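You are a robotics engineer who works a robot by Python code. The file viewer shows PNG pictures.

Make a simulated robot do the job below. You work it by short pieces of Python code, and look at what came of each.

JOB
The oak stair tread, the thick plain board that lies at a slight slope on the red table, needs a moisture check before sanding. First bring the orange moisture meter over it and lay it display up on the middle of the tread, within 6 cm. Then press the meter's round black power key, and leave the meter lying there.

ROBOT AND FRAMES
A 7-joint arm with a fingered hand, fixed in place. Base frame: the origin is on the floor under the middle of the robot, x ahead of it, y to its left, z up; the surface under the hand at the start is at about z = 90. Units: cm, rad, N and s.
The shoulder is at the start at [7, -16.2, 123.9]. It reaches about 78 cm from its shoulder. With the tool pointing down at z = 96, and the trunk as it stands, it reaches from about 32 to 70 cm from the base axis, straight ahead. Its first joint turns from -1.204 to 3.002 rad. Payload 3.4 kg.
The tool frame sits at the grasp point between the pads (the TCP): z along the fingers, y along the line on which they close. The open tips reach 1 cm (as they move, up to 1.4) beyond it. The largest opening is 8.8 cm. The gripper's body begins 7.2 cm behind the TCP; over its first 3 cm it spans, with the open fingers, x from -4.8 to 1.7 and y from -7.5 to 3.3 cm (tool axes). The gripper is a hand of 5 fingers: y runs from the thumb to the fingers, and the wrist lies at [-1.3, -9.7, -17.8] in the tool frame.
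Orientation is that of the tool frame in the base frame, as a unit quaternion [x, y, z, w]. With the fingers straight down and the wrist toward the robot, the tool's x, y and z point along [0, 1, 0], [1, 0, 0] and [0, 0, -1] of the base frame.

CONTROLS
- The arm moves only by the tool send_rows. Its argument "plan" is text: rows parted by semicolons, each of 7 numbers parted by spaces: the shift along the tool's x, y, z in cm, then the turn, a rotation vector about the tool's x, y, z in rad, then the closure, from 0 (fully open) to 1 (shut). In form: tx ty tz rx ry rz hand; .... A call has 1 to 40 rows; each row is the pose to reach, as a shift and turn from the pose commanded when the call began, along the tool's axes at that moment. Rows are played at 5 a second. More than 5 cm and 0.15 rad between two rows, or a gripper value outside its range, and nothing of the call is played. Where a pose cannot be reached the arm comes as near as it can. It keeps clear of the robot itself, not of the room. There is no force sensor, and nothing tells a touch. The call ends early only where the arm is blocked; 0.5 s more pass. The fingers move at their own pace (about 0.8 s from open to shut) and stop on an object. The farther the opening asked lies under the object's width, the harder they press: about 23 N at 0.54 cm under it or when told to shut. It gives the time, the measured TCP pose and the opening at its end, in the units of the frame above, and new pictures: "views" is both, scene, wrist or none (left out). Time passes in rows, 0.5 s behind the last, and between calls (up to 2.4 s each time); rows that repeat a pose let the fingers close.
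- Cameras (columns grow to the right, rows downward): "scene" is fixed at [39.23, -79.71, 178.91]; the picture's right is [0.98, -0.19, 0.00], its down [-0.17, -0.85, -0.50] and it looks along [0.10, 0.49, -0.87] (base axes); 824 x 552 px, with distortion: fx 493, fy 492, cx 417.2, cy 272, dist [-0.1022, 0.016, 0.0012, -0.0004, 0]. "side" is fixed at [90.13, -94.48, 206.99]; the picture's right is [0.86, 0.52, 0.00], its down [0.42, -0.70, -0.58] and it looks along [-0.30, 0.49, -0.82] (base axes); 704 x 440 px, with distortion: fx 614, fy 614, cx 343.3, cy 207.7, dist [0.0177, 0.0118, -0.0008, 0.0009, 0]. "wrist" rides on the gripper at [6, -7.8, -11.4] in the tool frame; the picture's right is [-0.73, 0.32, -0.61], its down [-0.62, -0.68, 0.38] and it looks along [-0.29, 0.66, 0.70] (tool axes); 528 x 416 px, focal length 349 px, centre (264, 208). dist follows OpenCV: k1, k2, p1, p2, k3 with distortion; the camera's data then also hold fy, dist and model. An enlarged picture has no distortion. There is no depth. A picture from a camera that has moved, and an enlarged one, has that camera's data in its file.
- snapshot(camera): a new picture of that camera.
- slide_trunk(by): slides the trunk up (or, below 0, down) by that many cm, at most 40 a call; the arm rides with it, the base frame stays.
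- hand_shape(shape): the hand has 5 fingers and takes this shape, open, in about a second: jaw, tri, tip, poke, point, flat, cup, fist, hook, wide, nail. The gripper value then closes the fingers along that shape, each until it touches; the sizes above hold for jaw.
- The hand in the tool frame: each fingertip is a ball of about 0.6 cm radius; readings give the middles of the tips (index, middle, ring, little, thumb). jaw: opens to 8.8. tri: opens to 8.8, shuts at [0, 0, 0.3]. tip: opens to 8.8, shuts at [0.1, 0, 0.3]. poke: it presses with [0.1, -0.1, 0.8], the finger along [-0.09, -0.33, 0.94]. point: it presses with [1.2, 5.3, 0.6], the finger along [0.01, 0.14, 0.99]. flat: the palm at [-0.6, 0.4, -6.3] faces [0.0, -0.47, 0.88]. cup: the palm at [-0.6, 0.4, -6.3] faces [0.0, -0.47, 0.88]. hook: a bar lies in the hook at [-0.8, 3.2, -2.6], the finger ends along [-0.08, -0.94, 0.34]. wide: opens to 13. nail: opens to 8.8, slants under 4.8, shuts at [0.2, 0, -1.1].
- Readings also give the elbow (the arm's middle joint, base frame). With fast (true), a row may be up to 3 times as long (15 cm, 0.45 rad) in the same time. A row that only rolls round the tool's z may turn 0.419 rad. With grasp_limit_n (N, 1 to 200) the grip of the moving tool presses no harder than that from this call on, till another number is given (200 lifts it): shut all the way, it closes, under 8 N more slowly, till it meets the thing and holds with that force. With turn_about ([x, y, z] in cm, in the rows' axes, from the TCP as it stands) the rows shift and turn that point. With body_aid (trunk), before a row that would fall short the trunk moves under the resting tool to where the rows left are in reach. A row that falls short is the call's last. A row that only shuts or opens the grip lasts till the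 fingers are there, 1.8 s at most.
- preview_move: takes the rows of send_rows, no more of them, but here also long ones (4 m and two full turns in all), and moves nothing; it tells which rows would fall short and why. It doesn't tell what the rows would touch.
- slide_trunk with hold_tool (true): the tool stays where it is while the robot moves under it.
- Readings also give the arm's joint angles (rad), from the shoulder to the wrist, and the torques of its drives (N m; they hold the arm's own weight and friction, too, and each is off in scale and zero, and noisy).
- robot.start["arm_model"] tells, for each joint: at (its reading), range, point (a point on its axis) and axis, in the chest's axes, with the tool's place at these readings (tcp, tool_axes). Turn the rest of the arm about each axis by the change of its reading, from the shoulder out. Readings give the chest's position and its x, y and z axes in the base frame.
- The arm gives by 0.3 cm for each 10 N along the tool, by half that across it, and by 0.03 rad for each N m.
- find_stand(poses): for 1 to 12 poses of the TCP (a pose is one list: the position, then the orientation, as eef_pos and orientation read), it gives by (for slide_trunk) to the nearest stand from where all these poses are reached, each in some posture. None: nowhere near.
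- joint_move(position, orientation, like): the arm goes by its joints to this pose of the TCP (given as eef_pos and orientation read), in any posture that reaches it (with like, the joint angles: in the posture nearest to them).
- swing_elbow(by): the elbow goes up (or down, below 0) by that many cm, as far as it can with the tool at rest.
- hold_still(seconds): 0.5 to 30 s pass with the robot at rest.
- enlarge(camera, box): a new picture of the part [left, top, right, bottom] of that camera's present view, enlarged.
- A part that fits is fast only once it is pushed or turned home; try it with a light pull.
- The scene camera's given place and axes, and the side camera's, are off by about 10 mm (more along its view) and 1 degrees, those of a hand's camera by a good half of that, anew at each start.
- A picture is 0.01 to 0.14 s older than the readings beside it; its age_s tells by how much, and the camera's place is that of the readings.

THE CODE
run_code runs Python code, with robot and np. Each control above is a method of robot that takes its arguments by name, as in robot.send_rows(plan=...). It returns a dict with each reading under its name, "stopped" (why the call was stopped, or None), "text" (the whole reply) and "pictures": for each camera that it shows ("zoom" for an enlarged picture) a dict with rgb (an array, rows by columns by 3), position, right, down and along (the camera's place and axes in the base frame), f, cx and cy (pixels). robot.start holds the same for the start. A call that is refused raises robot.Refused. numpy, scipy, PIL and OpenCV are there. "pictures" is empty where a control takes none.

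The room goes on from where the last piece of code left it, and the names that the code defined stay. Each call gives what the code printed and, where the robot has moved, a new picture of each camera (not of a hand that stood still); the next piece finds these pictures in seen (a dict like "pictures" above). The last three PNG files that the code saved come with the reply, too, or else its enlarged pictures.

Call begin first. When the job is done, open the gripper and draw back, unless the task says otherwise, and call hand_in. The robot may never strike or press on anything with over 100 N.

Request:
begin()

```text
The code runs in /workdir/runs/start0.
clock: 0.0
eef_pos: [54.8, 0.73, 115.93]
orientation: [0.708, 0.707, 0.0, -0.001]
grip_width: 8.75
shape: jaw
fingertips: [[0.39, 4.89, 0.22], [-0.93, 5.0, 0.34], [-2.34, 5.06, 0.04], [-3.6, 4.86, -1.65], [-0.03, -4.98, 0.07]]
joint angles: [1.991, 0.361, -1.796, 1.689, -1.827, 1.299, -1.752]
joint torques: [12.58, -0.05, 6.51, -4.51, -0.28, 0.04, -0.06]
elbow: [34.77, -24.3, 135.45]
trunk travel left (down, up): [-72.5, 21.5]
chest position: [0.06, -0.2, 123.88]
chest axes: [[1.0, -0.0002, -0.001], [0.0002, 1.0, 0.0011], [0.001, -0.0011, 1.0]]
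at 0 s; pictures: scene, wrist, side
```

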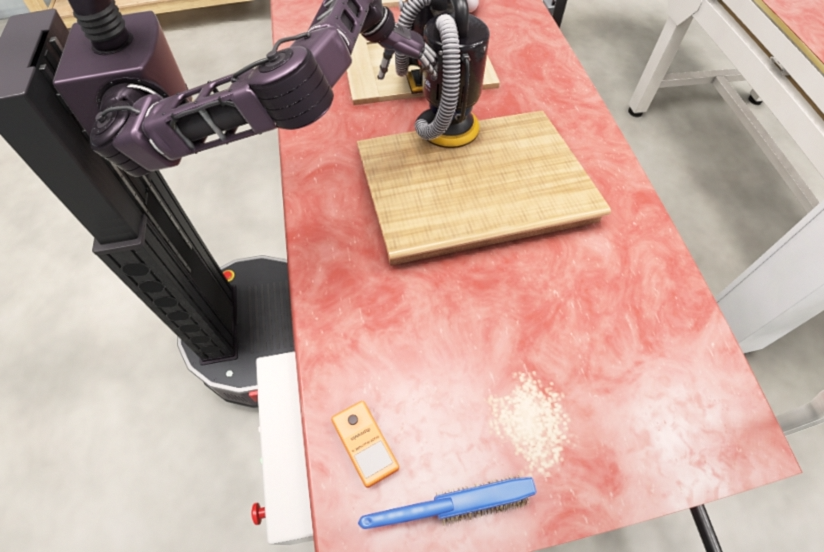

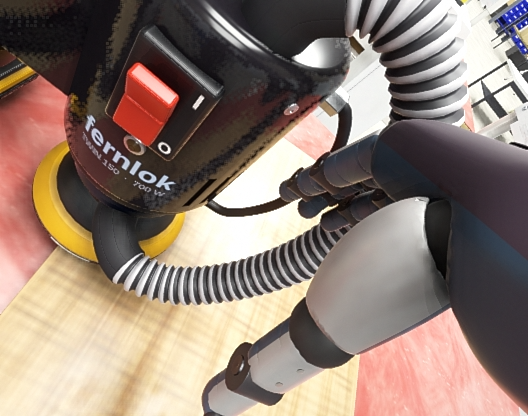

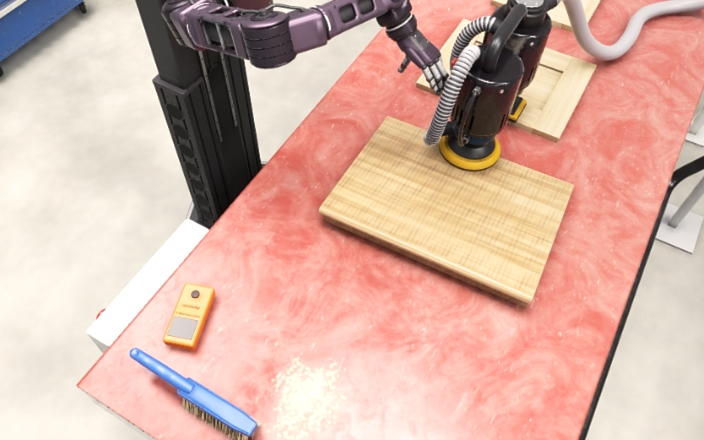

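```python
print(robot.start.keys())
print(robot.start['arm_model'])
for k,v in robot.start['pictures'].items():
    print(k, {a:(b if a!='rgb' else b.shape) for a,b in v.items()})
from PIL import Image
z1=robot.enlarge(camera='scene', box=[310,385,430,505])
z2=robot.enlarge(camera='side', box=[140,265,240,365])
z3=robot.enlarge(camera='side', box=[360,0,620,200])
for i,z in enumerate([z1,z2,z3]):
    p=z['pictures']['zoom']; Image.fromarray(p['rgb']).save(f'z{i}.png'); print({a:(b if a!='rgb' else b.shape) for a,b in p.items()})
```

```text
dict_keys(['stopped', 'text', 'clock', 'eef_pos', 'orientation', 'grip_width', 'shape', 'fingertips', 'joint angles', 'joint torques', 'elbow', 'trunk travel left (down, up)', 'chest position', 'chest axes', 'pictures', 'arm_model'])
{'at': [1.99055, 0.36059, -1.79612, 1.68878, -1.82649, 1.29887, -1.75249], 'range': [[-1.15192, 2.96706], [-0.40143, 2.56563], [-2.56563, 2.56563], [0.03491, 2.51327], [-2.86234, 2.86234], [-1.41372, 1.41372], [-3.00197, 3.00197]], 'point': [[6.87, -9.38, 0.02], [6.87, -16.03, 0.02], [14.79, -19.3, 3.57], [34.41, -24.32, 11.66], [39.49, -17.1, 11.81], [44.85, -0.28, 9.88], [48.16, -0.29, 5.49]], 'axis': [[0.0, -1.0, 0.0011], [0.4085, -0.001, -0.9128], [0.8541, -0.3523, 0.3826], [-0.3263, 0.21, 0.9217], [0.3017, 0.9471, -0.109], [-0.7842, 0.1815, -0.5934], [0.6034, -0.0005, -0.7975]], 'slides': [False, False, False, False, False, False, False], 'tcp': [54.57, 0.97, -7.89], 'tool_axes': [[0.0009, 1.0, 0.0001], [1.0, -0.0009, 0.002], [0.002, 0.0001, -1.0]]}
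scene {'position': array([ 39.23, -79.71, 178.91]), 'right': array([ 0.9814, -0.192 ,  0.    ]), 'down': array([-0.1661, -0.8494, -0.5008]), 'along': array([ 0.0961,  0.4915, -0.8655]), 'f': 493.0, 'cx': 417.2, 'cy': 272.0, 'fy': 492.0, 'dist': array([-0.1022,  0.016 ,  0.0012, -0.0004,  0.    ]), 'model': 'radial', 'age_s': 0.021, 'rgb': (552, 824, 3)}
wrist {'position': array([ 47.02,   6.77, 127.27]), 'right': array([ 0.323 , -0.7277,  0.6051]), 'down': array([-0.681 , -0.6227, -0.3853]), 'along': array([ 0.6572, -0.2876, -0.6967]), 'f': 348.8, 'cx': 264.0, 'cy': 208.0, 'age_s': 0.019, 'rgb': (416, 528, 3)}
side {'position': array([ 90.13, -94.48, 206.99]), 'right': array([0.8568, 0.5157, 0.    ]), 'down': array([ 0.4216, -0.7003, -0.576 ]), 'along': array([-0.2971,  0.4935, -0.8174]), 'f': 614.0, 'cx': 343.3, 'cy': 207.7, 'fy': 614.0, 'dist': array([ 0.0177,  0.0118, -0.0008,  0.0009,  0.    ]), 'model': 'radial', 'age_s': 0.021, 'rgb': (440, 704, 3)}
{'position': array([ 39.23, -79.71, 178.91]), 'right': array([ 0.9814, -0.192 ,  0.    ]), 'down': array([-0.1661, -0.8494, -0.5008]), 'along': array([ 0.0961,  0.4915, -0.8655]), 'f': 2150.2, 'cx': 623.2, 'cy': -496.3, 'age_s': 0.021, 'rgb': (549, 824, 3)}
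{'position': array([ 90.13, -94.48, 206.99]), 'right': array([0.8568, 0.5157, 0.    ]), 'down': array([ 0.4216, -0.7003, -0.576 ]), 'along': array([-0.2971,  0.4935, -0.8174]), 'f': 2714.9, 'cx': 1029.0, 'cy': -253.3, 'age_s': 0.021, 'rgb': (442, 704, 3)}
{'position': array([ 90.13, -94.48, 206.99]), 'right': array([0.8568, 0.5157, 0.    ]), 'down': array([ 0.4216, -0.7003, -0.576 ]), 'along': array([-0.2971,  0.4935, -0.8174]), 'f': 1359.2, 'cx': 28.9, 'cy': 458.3, 'age_s': 0.021, 'rgb': (442, 704, 3)}
at 0 s; pictures: z0.png, z1.png, z2.png
```

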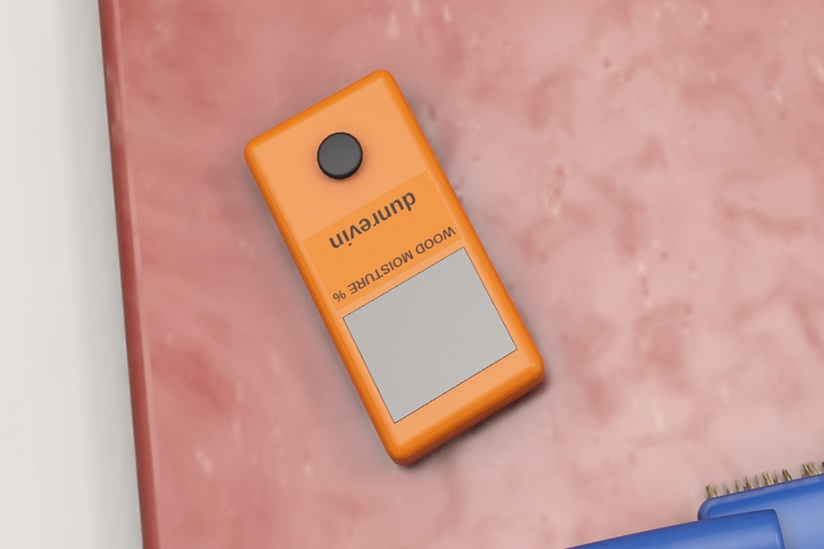

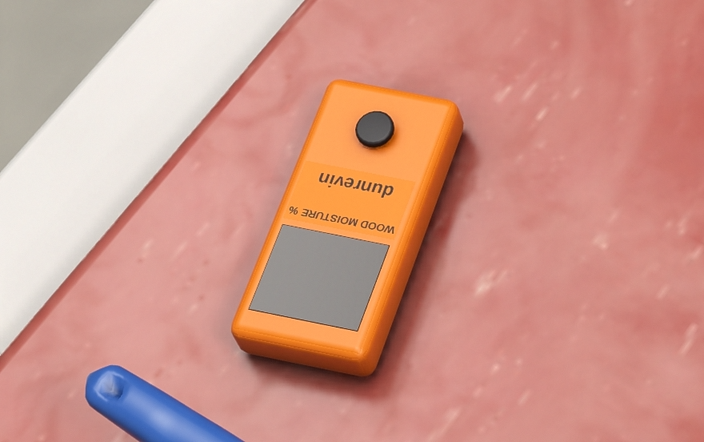

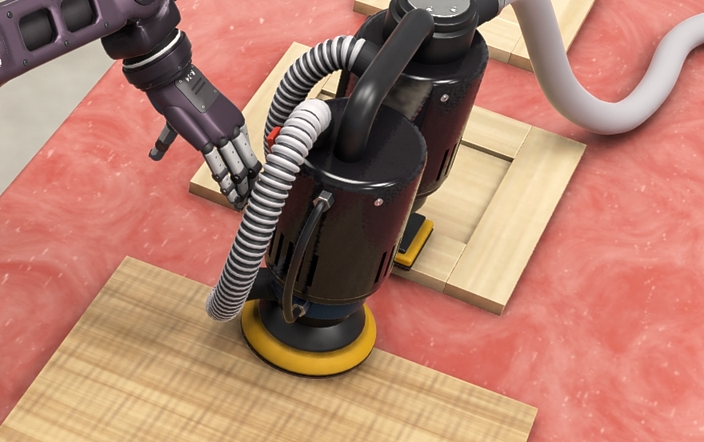

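```python
import cv2
from scipy.spatial.transform import Rotation as R
def ray(p,u,v):
    fx=p['f']; fy=p.get('fy',fx)
    if 'dist' in p:
        K=np.array([[fx,0,p['cx']],[0,fy,p['cy']],[0,0,1.]])
        x,y=cv2.undistortPoints(np.array([[[u,v]]],float),K,np.array(p['dist']))[0,0]
    else:
        x=(u-p['cx'])/fx; y=(v-p['cy'])/fy
    d=x*np.array(p['right'])+y*np.array(p['down'])+np.array(p['along'])
    return np.array(p['position'],float), d/np.linalg.norm(d)
def tri(*rays):
    A=np.zeros((3,3));b=np.zeros(3)
    for o,d in rays:
        M=np.eye(3)-np.outer(d,d);A+=M;b+=M@o
    X=np.linalg.solve(A,b)
    return X,[round(float(np.linalg.norm(np.cross(X-o,d))),2) for o,d in rays]
def onz(p,u,v,z):
    o,d=ray(p,u,v); return o+d*(z-o[2])/d[2]
def proj(p,X):
    X=np.atleast_2d(np.array(X,float))-np.array(p['position'])
    c=np.stack([X@p['right'],X@p['down'],X@p['along']],1)
    fx=p['f']; fy=p.get('fy',fx)
    K=np.array([[fx,0,p['cx']],[0,fy,p['cy']],[0,0,1.]])
    return cv2.projectPoints(c,np.zeros(3),np.zeros(3),K,np.array(p.get('dist',np.zeros(5))))[0][:,0]
np.set_printoptions(precision=2,suppress=True)
S=robot.start['pictures']
a=z1['pictures']['zoom'];b=z2['pictures']['zoom']
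for n,pa,pb in [('key',(340,155),(375,128)),('d1',(343,317),(282,224)),('d2',(464,247),(390,245)),('d3',(517,349),(359,331)),('d4',(394,423),(248,309)),
    ('c1',(246,150),(331,82)),('c2',(385,70),(458,102)),('c3',(541,366),(369,364)),('c4',(397,454),(233,333))]:
    print(n,*tri(ray(a,*pa),ray(b,*pb)))
for n,pa,pb in [('t1',(357,141),(387,118)),('t2',(544,111),(574,183)),('t3',(610,209),(531,299)),('t4',(390,259),(320,209))]:
    print(n,*tri(ray(S['scene'],*pa),ray(S['side'],*pb)))
z4=robot.enlarge(camera='scene', box=[340,80,630,280])
z5=robot.enlarge(camera='side', box=[300,100,600,320])
z6=robot.enlarge(camera='scene', box=[330,0,550,160])
for i,z in enumerate([z4,z5,z6]):
    p=z['pictures']['zoom']; Image.fromarray(p['rgb']).save(f'z{i}.png')
```

```text
key [ 31.76 -57.83  88.99] [1.03, 1.03]
d1 [ 30.97 -63.96  88.39] [1.0, 1.0]
d2 [ 36.15 -62.26  88.63] [0.97, 0.97]
d3 [ 37.58 -66.39  88.38] [0.92, 0.92]
d4 [ 32.39 -68.15  88.21] [0.95, 0.95]
c1 [ 27.91 -56.7   88.22] [1.05, 1.05]
c2 [ 34.05 -54.51  88.46] [0.97, 0.97]
c3 [ 38.38 -67.04  86.91] [0.98, 0.98]
c4 [ 32.28 -69.25  87.58] [1.0, 1.0]
t1 [41.99  8.03 90.49] [1.6, 1.6]
t2 [91.01 11.39 90.24] [0.64, 0.64]
t3 [ 93.43 -24.54  93.29] [0.93, 0.93]
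t4 [ 43.96 -27.52  92.57] [0.81, 0.81]
at 0 s; pictures: z0.png, z1.png, z2.png
```

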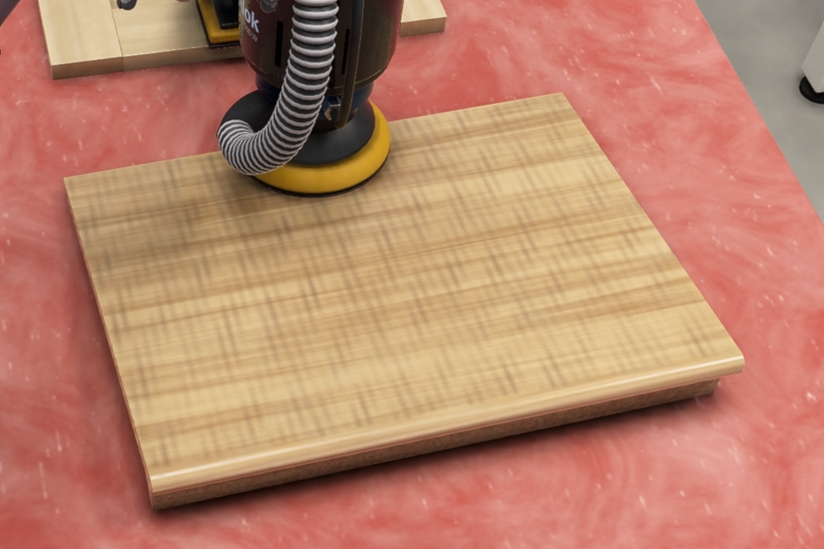

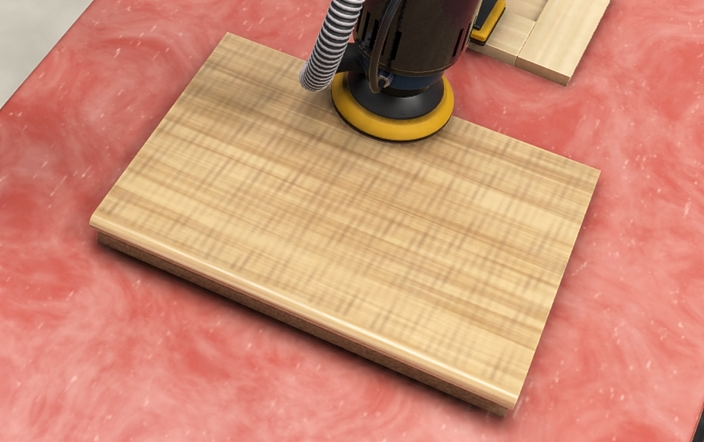

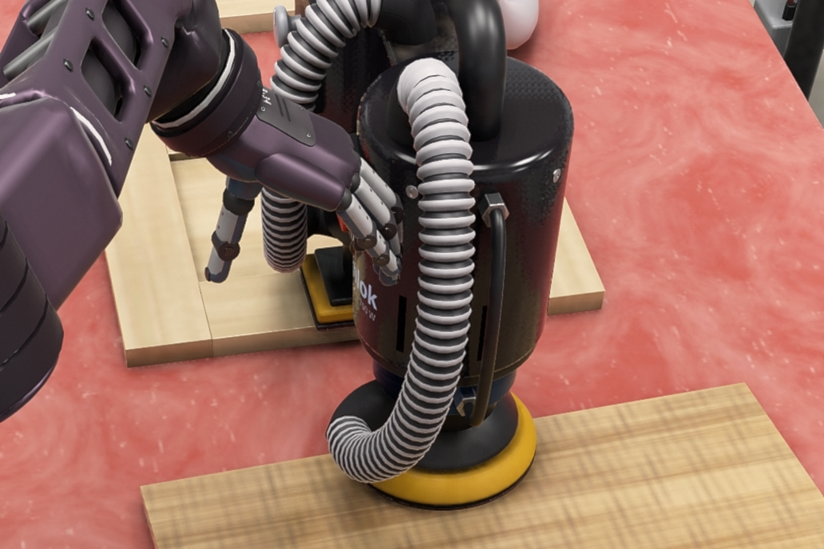

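```python
class C: pass
st=C()
st.p=np.array(robot.start['eef_pos'],float); st.R=R.from_quat(robot.start['orientation']); st.g=0.0
def rows_to(p1,R1=None,g=None,step=2.5,astep=0.1,p0=None,R0=None,ease=True):
    p0=st.p if p0 is None else p0; R0=st.R if R0 is None else R0
    R1=R0 if R1 is None else R1
    rv=(R0.inv()*R1).as_rotvec(); d=np.array(p1,float)-p0
    n=int(max(1,np.ceil(np.linalg.norm(d)/step),np.ceil(np.linalg.norm(rv)/astep)))
    out=[]
    for i in range(1,n+1):
        s=i/n
        out.append((p0+d*s, R0*R.from_rotvec(rv*s), st.g if g is None else g))
    return out
def fmt(poses):
    rows=[]
    for p,Rr,g in poses:
        t=st.R.inv().apply(p-st.p); rv=(st.R.inv()*Rr).as_rotvec()
        rows.append(' '.join(f'{x:.4f}' for x in [*t,*rv,g]))
    return '; '.join(rows)
def show(r):
    for k in ['stopped','clock','eef_pos','orientation','grip_width','joint angles','joint torques','elbow','chest position']:
        print(k,r.get(k),end=' | ')
    print()
def play(poses,views='none',**kw):
    r=robot.send_rows(plan=fmt(poses),views=views,**kw)
    st.p,st.R,st.g=poses[-1]; st.last=r
    err=np.array(r['eef_pos'])-st.p; aerr=(st.R.inv()*R.from_quat(r['orientation'])).magnitude()
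    show(r); print('err',err,round(aerr,3))
    if r['stopped'] or np.linalg.norm(err)>1: print(r['text'])
    return r
def go(p1,R1=None,g=None,step=2.5,astep=0.1,views='none',**kw):
    return play(rows_to(p1,R1,g,step,astep),views,**kw)
def prev(poses):
    r=robot.preview_move(plan=fmt(poses)); print(r['text']); return r
def Rdown(yaw):
    # tool y along (cos yaw, sin yaw), z down
    y=np.array([np.cos(yaw),np.sin(yaw),0]); z=np.array([0,0,-1.]); x=np.cross(y,z)
    return R.from_matrix(np.stack([x,y,z],1))
ps=rows_to([45,0,117],Rdown(0),step=1.5)
prev(ps)
r=play(ps,views='both')
```

```text
every row is in reach
fingertips at the last pose, as now bent (base frame): [[49.8, 0.6, 116.8], [49.9, -0.8, 116.7], [49.9, -2.2, 117.0], [49.7, -3.5, 118.6], [39.9, 0.1, 116.9]]
stopped None | clock 2.0 | eef_pos [45.01, -0.02, 117.0] | orientation [0.708, 0.707, 0.0, -0.002] | grip_width 8.75 | joint angles [2.313, 0.387, -1.993, 2.093, -1.689, 1.19, -1.431] | joint torques [9.77, -0.61, 5.85, -5.5, -0.22, 0.23, -0.05] | elbow [29.67, -25.44, 142.85] | chest position [0.05, -0.22, 123.88] | 
err [ 0.01 -0.02  0.  ] 0.004
at 2 s; pictures: scene, wrist, side
```

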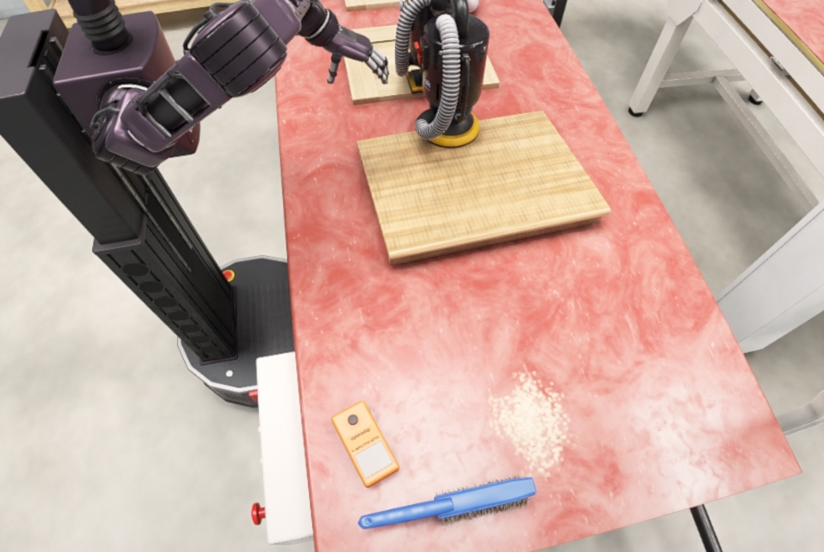

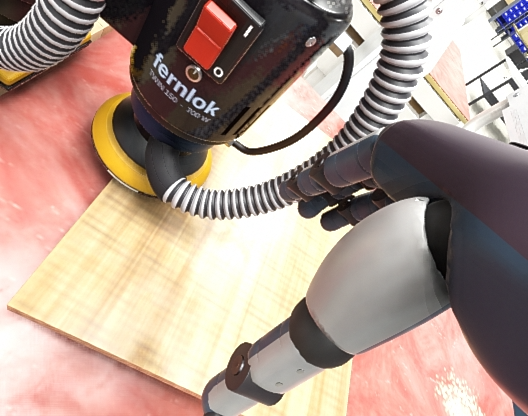

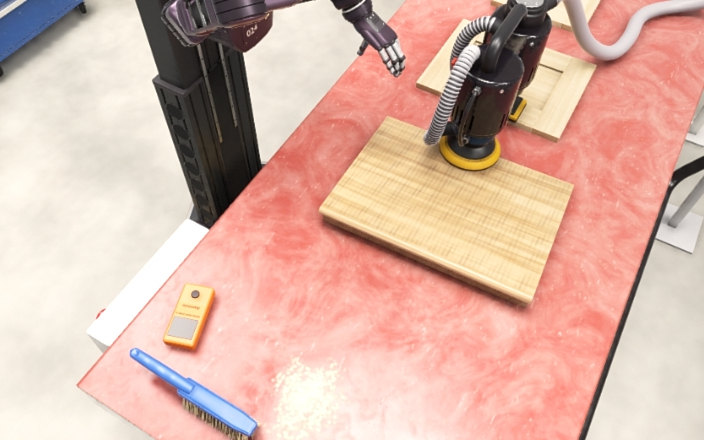

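```python
from PIL import ImageDraw
W=[robot.start['pictures']['wrist'], r['pictures']['wrist']]
def tips(r):
    return np.array(r['eef_pos'])+R.from_quat(r['orientation']).apply(np.array(r['fingertips']))
def zoom_at(cam,X,half=40):
    p=S[cam]; u,v=proj(p,X)[0]; H,Wd=p['rgb'].shape[:2]
    hw=half*Wd/H
    box=[int(max(0,u-hw)),int(max(0,v-half)),int(min(Wd,u+hw)),int(min(H,v+half))]
    return robot.enlarge(camera=cam,box=box)['pictures']['zoom']
def mark(p,pts,fn,col=(0,255,0)):
    im=Image.fromarray(p['rgb']).copy(); d=ImageDraw.Draw(im)
    for u,v in proj(p,pts):
        d.ellipse([u-2,v-2,u+2,v+2],outline=col)
    im.save(fn)
CAL=[]
def calshot(r):
    T=tips(r); zs={}
    for cam in ['scene','side']:
        zs[cam]=zoom_at(cam,r['eef_pos'],45); mark(zs[cam],T,f'cal_{cam}.png'); print(cam,proj(zs[cam],T))
    CAL.append((r,T,zs))
calshot(r)
```

```text
scene [[560.77 262.21]
 [570.7  290.59]
 [579.26 310.63]
 [577.83 293.16]
 [268.52 303.35]]
side [[456.24 258.64]
 [444.28 279.23]
 [431.03 293.52]
 [416.46 279.36]
 [257.06 183.73]]
at 2 s; pictures: cal_scene.png, cal_side.png
```

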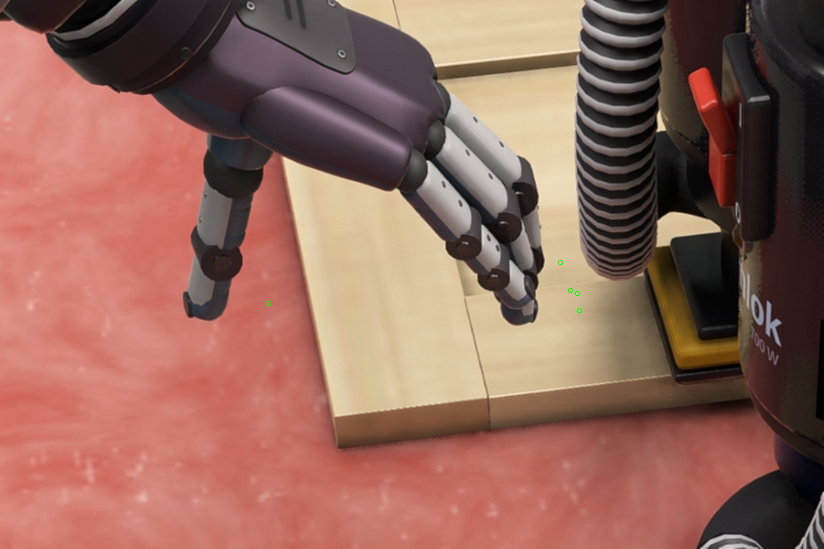

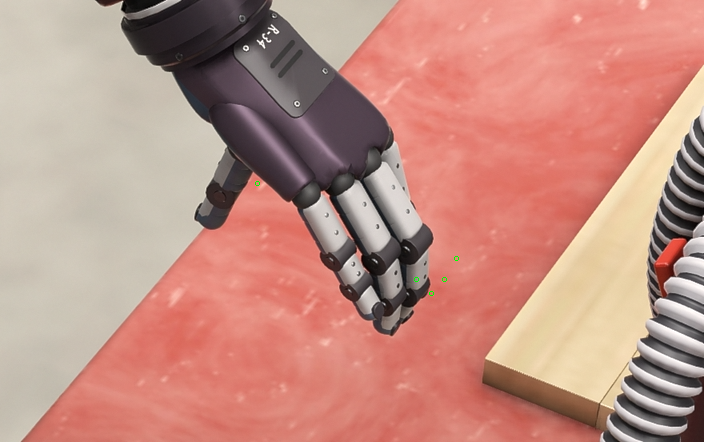

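```python
OBS=[('scene',CAL[0][2]['scene'],CAL[0][1][4],(207,303)),('side',CAL[0][2]['side'],CAL[0][1][4],(212,215)),
     ('scene',CAL[0][2]['scene'],CAL[0][1][2],(517,308)),('side',CAL[0][2]['side'],CAL[0][1][2],(388,322))]
ps=rows_to([45,-22,115],Rdown(0),step=2.5)
ps+=rows_to([52,-32,110],Rdown(0.3),p0=ps[-1][0],R0=ps[-1][1])
prev(ps)
r=play(ps,views='both'); W.append(r['pictures']['wrist'])
calshot(r)
```

```text
every row is in reach
fingertips at the last pose, as now bent (base frame): [[56.5, -30.0, 109.8], [57.0, -31.3, 109.7], [57.4, -32.6, 110.0], [57.6, -33.9, 111.6], [47.1, -33.4, 109.9]]
stopped None | clock 5.5 | eef_pos [52.01, -32.02, 109.92] | orientation [0.593, 0.805, 0.002, 0.001] | grip_width 8.75 | joint angles [2.112, 1.243, -2.124, 1.742, -1.529, 0.867, -2.95] | joint torques [8.71, -5.23, 7.0, -3.08, 0.06, -0.35, -0.04] | elbow [18.19, -44.6, 128.97] | chest position [0.08, -0.27, 123.97] | 
err [ 0.01 -0.02 -0.08] 0.005
scene [[554.36 210.63]
 [580.96 244.33]
 [609.29 272.75]
 [632.19 272.62]
 [258.8  353.89]]
side [[472.15 243.95]
 [467.57 271.9 ]
 [461.46 295.55]
 [450.33 294.8 ]
 [233.22 204.  ]]
at 6 s; pictures: scene, wrist, side, cal_scene.png, cal_side.png
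```

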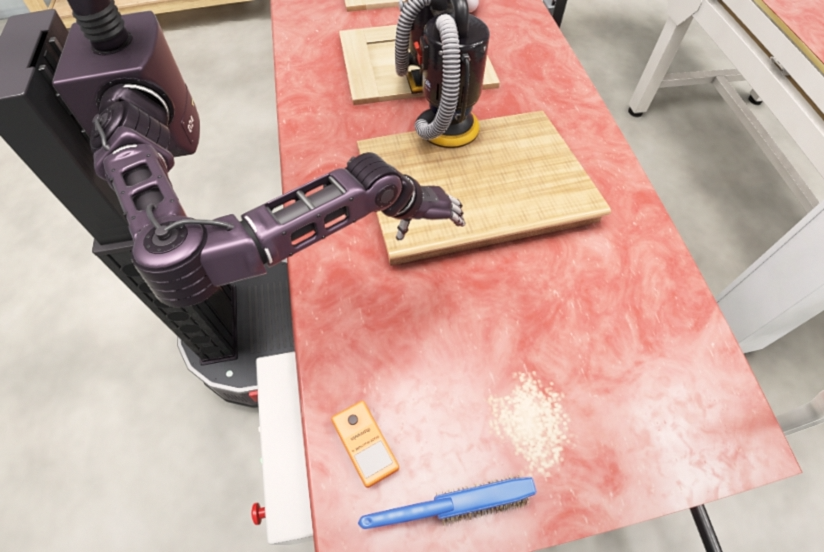

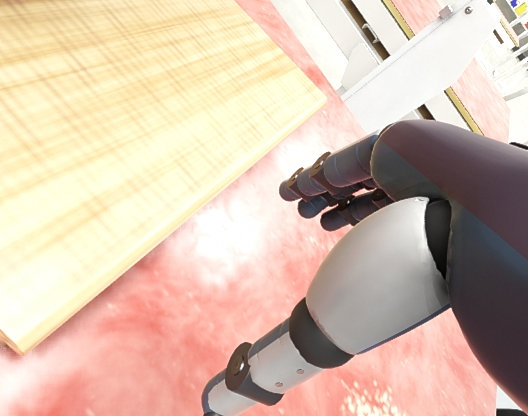

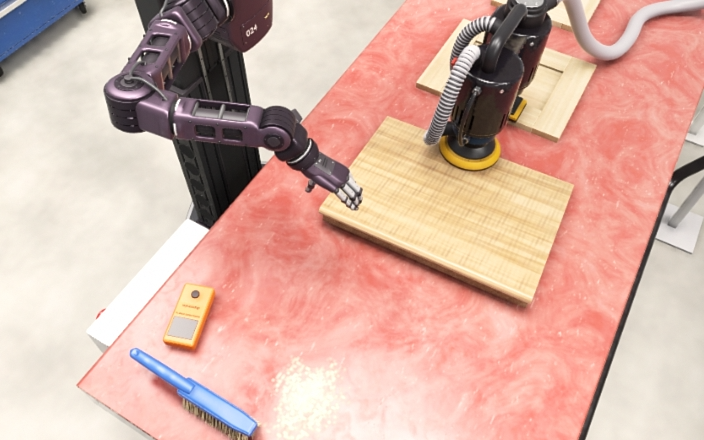

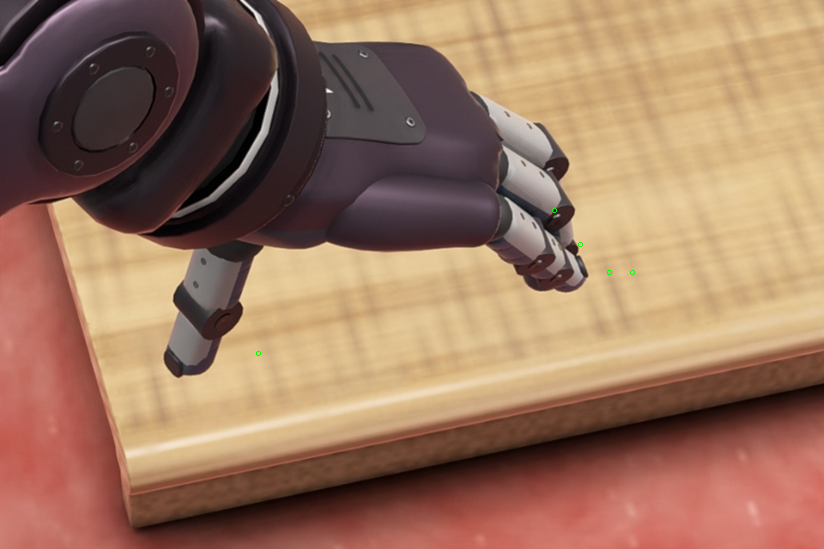

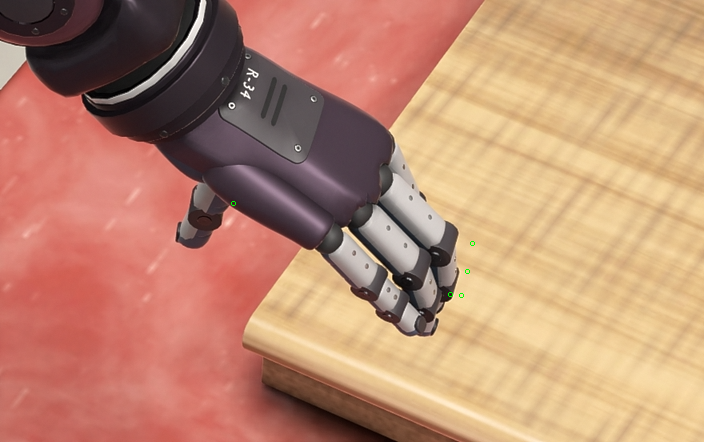

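```python
OBS+=[('scene',CAL[1][2]['scene'],CAL[1][1][4],(190,357)),('side',CAL[1][2]['side'],CAL[1][1][4],(193,234)),
      ('scene',CAL[1][2]['scene'],CAL[1][1][3],(568,274)),('side',CAL[1][2]['side'],CAL[1][1][3],(410,321))]
from scipy.optimize import least_squares
AM=robot.start['arm_model']
q0=np.array(AM['at']);PT=np.array(AM['point']);AX=np.array(AM['axis']);AX/=np.linalg.norm(AX,axis=1)[:,None];RG=np.array(AM['range'])
Rt0=R.from_matrix(np.array(AM['tool_axes']).T)
def fk(q,chest=np.array([0.06,-0.2,123.9])):
    Rr=np.eye(3);t=np.zeros(3);pts=[]
    for i in range(7):
        pts.append(Rr@PT[i]+t+chest)
        Ri=R.from_rotvec(AX[i]*(q[i]-q0[i])).as_matrix()
        t=t+Rr@(PT[i]-Ri@PT[i]);Rr=Rr@Ri
    return Rr@np.array(AM['tcp'])+t+chest, R.from_matrix(Rr)*Rt0, np.array(pts)
p,Rr,pts=fk(r['joint angles']);print(p,Rr.as_quat(),pts[3])
def ik(p1,R1,qi,chest=np.array([0.06,-0.2,123.9]),w=0.02):
    def f(q):
        p,Rr,_=fk(q,chest)
        return np.r_[p-p1,30*(R1.inv()*Rr).as_rotvec(),w*(q-qi)]
    s=least_squares(f,np.clip(qi,RG[:,0]+.06,RG[:,1]-.06),bounds=(RG[:,0]+.05,RG[:,1]-.05))
    return s.x,np.linalg.norm(s.fun[:6]),fk(s.x,chest)[2][3]
qa=np.array(r['joint angles']); qb=qa.copy(); qb[4]+=np.pi; qb[5]*=-1; qb[6]+=np.pi
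for nm,qi in [('a',qa),('b',qb)]:
  for P,yaw in [([52,-32,110],0.3),([33,-62,100],0.33),([33,-62,87],0.33),([67,-11,94],0.),([67,-11,94],0.5),([67,-11,94],0.8),([67,-11,94],1.1)]:
    print(nm,P,yaw,*ik(np.array(P),Rdown(yaw),qi))
```

```text
[ 51.89 -31.9  110.06] [0.59 0.81 0.   0.  ] [ 18.19 -44.69 128.99]
a [52, -32, 110] 0.3 [ 1.95  1.26 -1.92  1.73 -1.57  0.93 -2.95] 0.045624613379851804 [ 18.36 -44.85 127.48]
a [33, -62, 100] 0.33 [-0.53  1.9  -0.63  0.95 -2.81 -0.98 -1.8 ] 0.00033686622307704236 [ 13.18 -45.97 130.17]
a [33, -62, 87] 0.33 [-1.1   1.73 -0.05  0.97 -2.81 -0.75 -1.96] 2.9232484094549203 [ 12.4  -46.77 123.55]
a [67, -11, 94] 0.0 [ 1.56  0.36 -2.06  1.07 -1.94  0.69 -2.09] 4.048690082361204e-05 [ 36.71 -24.76 122.23]
a [67, -11, 94] 0.5 [ 1.49  0.45 -1.92  1.04 -1.57  0.55 -2.95] 1.2291610841950507 [ 35.8  -27.12 120.74]
a [67, -11, 94] 0.8 [ 1.63  0.47 -2.2   1.25 -1.57  0.34 -2.95] 6.267184314399492 [ 35.59 -28.1  124.07]
a [67, -11, 94] 1.1 [ 1.77  0.4  -2.52  1.38 -1.62  0.04 -2.95] 10.815909588550047 [ 35.92 -26.71 127.45]
b [52, -32, 110] 0.3 [ 2.11  1.24 -2.12  1.73  1.62 -0.87  0.18] 7.529482560606901e-07 [ 18.31 -44.64 129.02]
b [33, -62, 100] 0.33 [ 2.29  1.71 -2.37  0.95  2.15 -1.17 -1.21] 0.00012625753817132812 [  6.61 -47.12 120.98]
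b [33, -62, 87] 0.33 [ 1.75  1.58 -2.52  1.03  2.81 -0.71 -1.58] 3.6888244137469792 [  8.64 -47.15 121.92]
b [67, -11, 94] 0.0 [ 1.56  0.36 -2.06  1.07  1.2  -0.69  1.05] 4.0509827434721666e-05 [ 36.7  -24.78 122.23]
b [67, -11, 94] 0.5 [ 1.49  0.41 -1.94  0.93  1.76 -0.56 -0.  ] 7.179329193421742e-05 [ 36.16 -26.06 120.59]
b [67, -11, 94] 0.8 [ 1.39  0.36 -1.7   0.69  2.01 -0.77 -0.68] 0.00016111845052578847 [ 36.29 -24.43 118.18]
b [67, -11, 94] 1.1 [ 1.37  0.16 -1.66  0.2   2.29 -1.08 -1.29] 0.7741540632426573 [ 37.19 -18.33 117.42]
at 6 s; pictures: none, as the robot has not moved
```

```python
def sync(r):
    st.p=np.array(r['eef_pos'],float); st.R=R.from_quat(r['orientation']); st.last=r
P1=np.array([48,-42,113.]);R1=Rdown(0.3)
q1,e,el=ik(P1,R1,qb);print(q1,e,el)
for s in np.linspace(0,1,9):
    print(fk(qa+(q1-qa)*s)[0])
r=robot.joint_move(position=P1.tolist(),orientation=R1.as_quat().tolist(),like=q1.tolist())
print(r['text']); st.p=P1;st.R=R1
```

```text
[ 2.2   1.43 -2.05  1.57  1.77 -1.08 -0.2 ] 1.7527562234945212e-05 [ 13.14 -46.49 126.85]
[ 51.89 -31.9  110.06]
[ 53.62 -25.52 115.86]
[ 56.5  -24.66 124.37]
[ 59.48 -29.86 131.36]
[ 61.22 -38.61 133.44]
[ 60.76 -46.64 129.8 ]
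[ 57.97 -50.25 122.67]
[ 53.44 -48.17 115.92]
[ 48. -42. 113.]
clock: 10.0
eef_pos: [48.0, -42.01, 113.08]
orientation: [0.594, 0.804, 0.001, -0.002]
grip_width: 8.76
shape: jaw
fingertips: [[0.39, 4.89, 0.22], [-0.93, 5.0, 0.34], [-2.34, 5.06, 0.04], [-3.6, 4.86, -1.65], [-0.03, -4.98, 0.07]]
joint angles: [2.04, 1.443, -1.866, 1.585, 1.74, -1.107, -0.178]
joint torques: [6.88, -4.92, 7.23, -1.82, 0.06, 0.51, 0.01]
elbow: [13.48, -46.57, 126.25]
trunk travel left (down, up): [-72.5, 21.5]
chest position: [-0.04, -0.27, 124.02]
chest axes: [[1.0, 0.0, -0.0003], [0.0, 1.0, 0.0026], [0.0003, -0.0026, 1.0]]
at 10 s; pictures: scene, wrist, side
```

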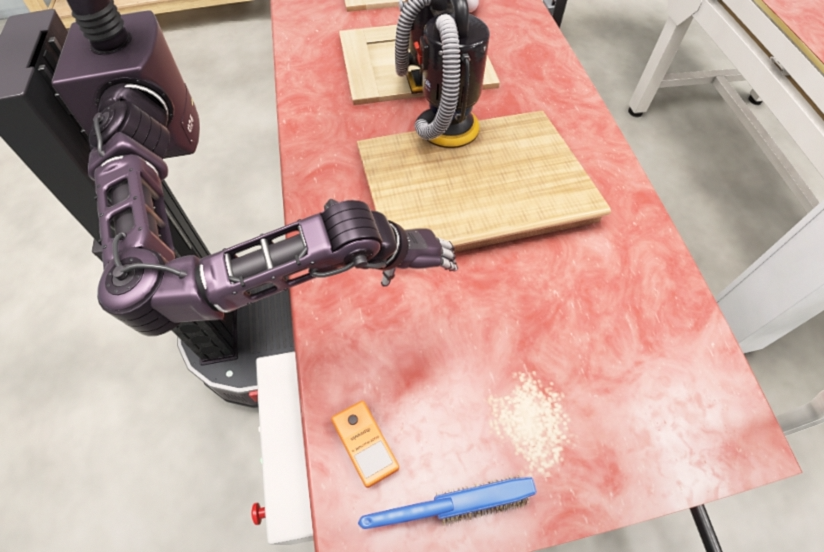

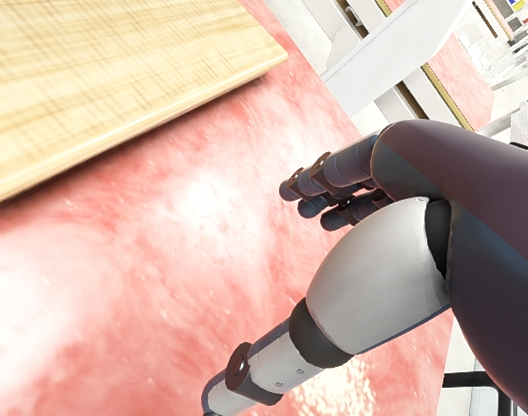

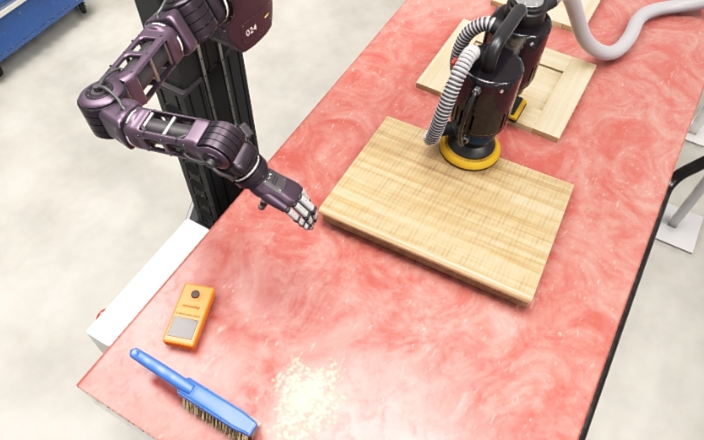

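```python
W.append(seen['wrist'])
r=robot.slide_trunk(by=-10); show(r); st.p=st.p+np.array([0,0,-10.])
ps=rows_to([30,-65,101],Rdown(0.33))
prev(ps)
r=play(ps,views='both'); W.append(r['pictures']['wrist'])
calshot(r)
```

```text
stopped None | clock 11.8 | eef_pos [47.92, -42.02, 102.98] | orientation [0.594, 0.804, 0.001, -0.002] | grip_width 8.76 | joint angles [2.079, 1.442, -1.906, 1.581, 1.747, -1.105, -0.182] | joint torques [6.04, -5.69, 7.08, -2.32, 0.08, 0.56, -0.01] | elbow [13.29, -46.64, 116.3] | chest position [-0.01, -0.23, 113.93] | 
every row is in reach
fingertips at the last pose, as now bent (base frame): [[34.5, -62.9, 100.8], [35.0, -64.2, 100.7], [35.5, -65.6, 101.0], [35.7, -66.8, 102.6], [25.3, -66.6, 100.9]]
stopped None | clock 15.1 | eef_pos [30.02, -65.18, 101.08] | orientation [0.584, 0.812, 0.002, 0.002] | grip_width 8.76 | joint angles [1.541, 1.667, -1.415, 0.789, 2.091, -1.426, -1.225] | joint torques [2.65, 0.0, 4.76, -1.56, 0.32, 0.25, 0.02] | elbow [7.01, -47.34, 117.03] | chest position [-0.03, -0.33, 116.38] | 
err [ 0.02 -0.18  0.08] 0.008
scene [[580.43 162.13]
 [606.93 205.82]
 [632.36 251.38]
 [642.76 289.27]
 [243.89 373.01]]
side [[473.57 242.73]
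 [464.56 274.11]
 [450.93 302.75]
 [423.65 310.87]
 [234.62 202.73]]
at 15 s; pictures: scene, wrist, side, cal_scene.png, cal_side.png
```

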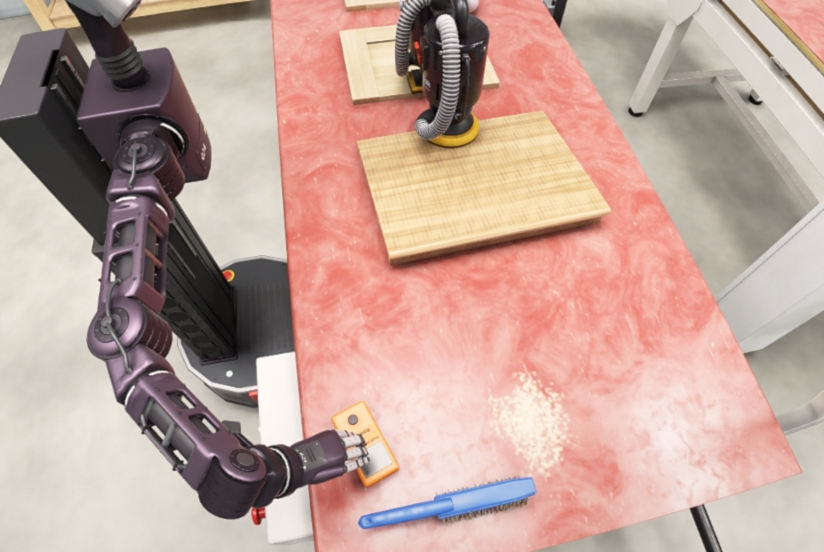

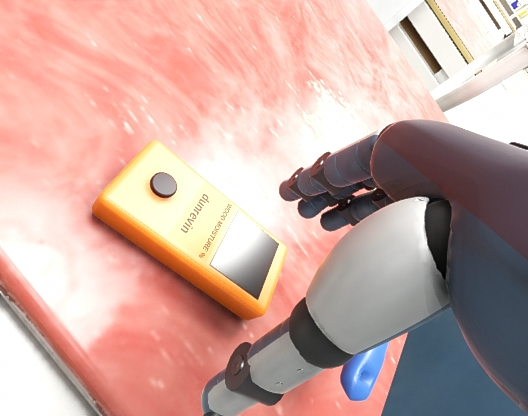

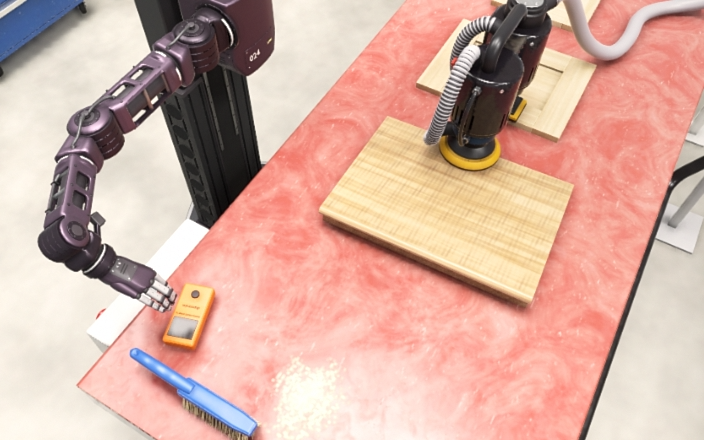

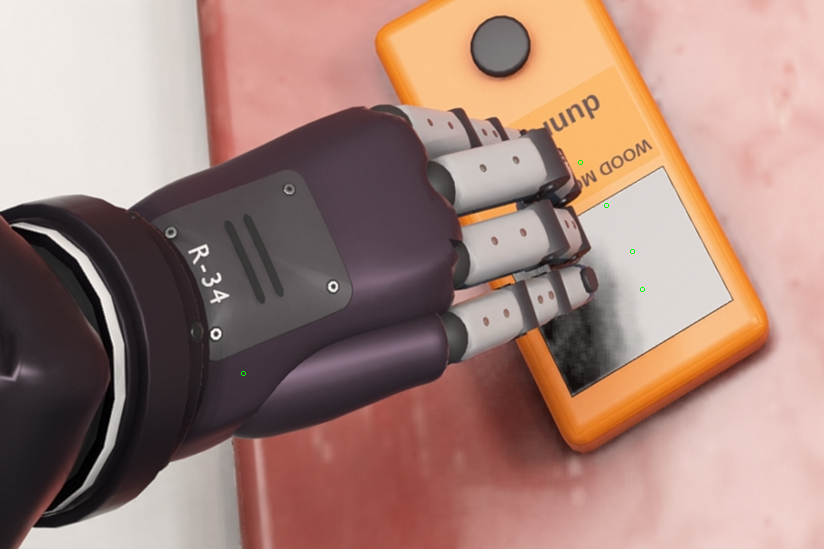

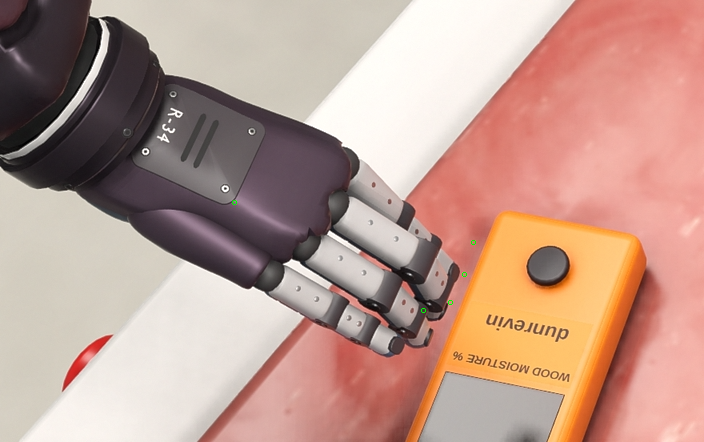

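```python
wz1=robot.enlarge(camera='wrist',box=[70,130,320,327])['pictures']['zoom']; Image.fromarray(wz1['rgb']).save('w1.png'); rw1=r
ps=rows_to([36,-61,96],Rdown(0.33))
r=play(ps,views='both'); W.append(r['pictures']['wrist']); rw2=r
calshot(r)
```

```text
stopped None | clock 17.0 | eef_pos [36.04, -61.02, 96.31] | orientation [0.584, 0.812, 0.002, 0.001] | grip_width 8.76 | joint angles [1.447, 1.627, -1.559, 0.99, 2.217, -1.143, -1.122] | joint torques [3.53, 1.57, 5.96, -2.59, 0.47, 0.2, 0.0] | elbow [8.09, -47.14, 116.3] | chest position [-0.01, -0.32, 116.38] | 
err [ 0.04 -0.02  0.31] 0.008
scene [[564.57 175.95]
 [590.58 216.14]
 [616.64 257.2 ]
 [631.82 288.34]
 [256.22 368.08]]
side [[469.49 238.58]
 [461.93 269.09]
 [450.6  297.12]
 [427.98 305.78]
 [237.42 199.54]]
at 17 s; pictures: scene, wrist, side, w1.png, cal_scene.png, cal_side.png
```

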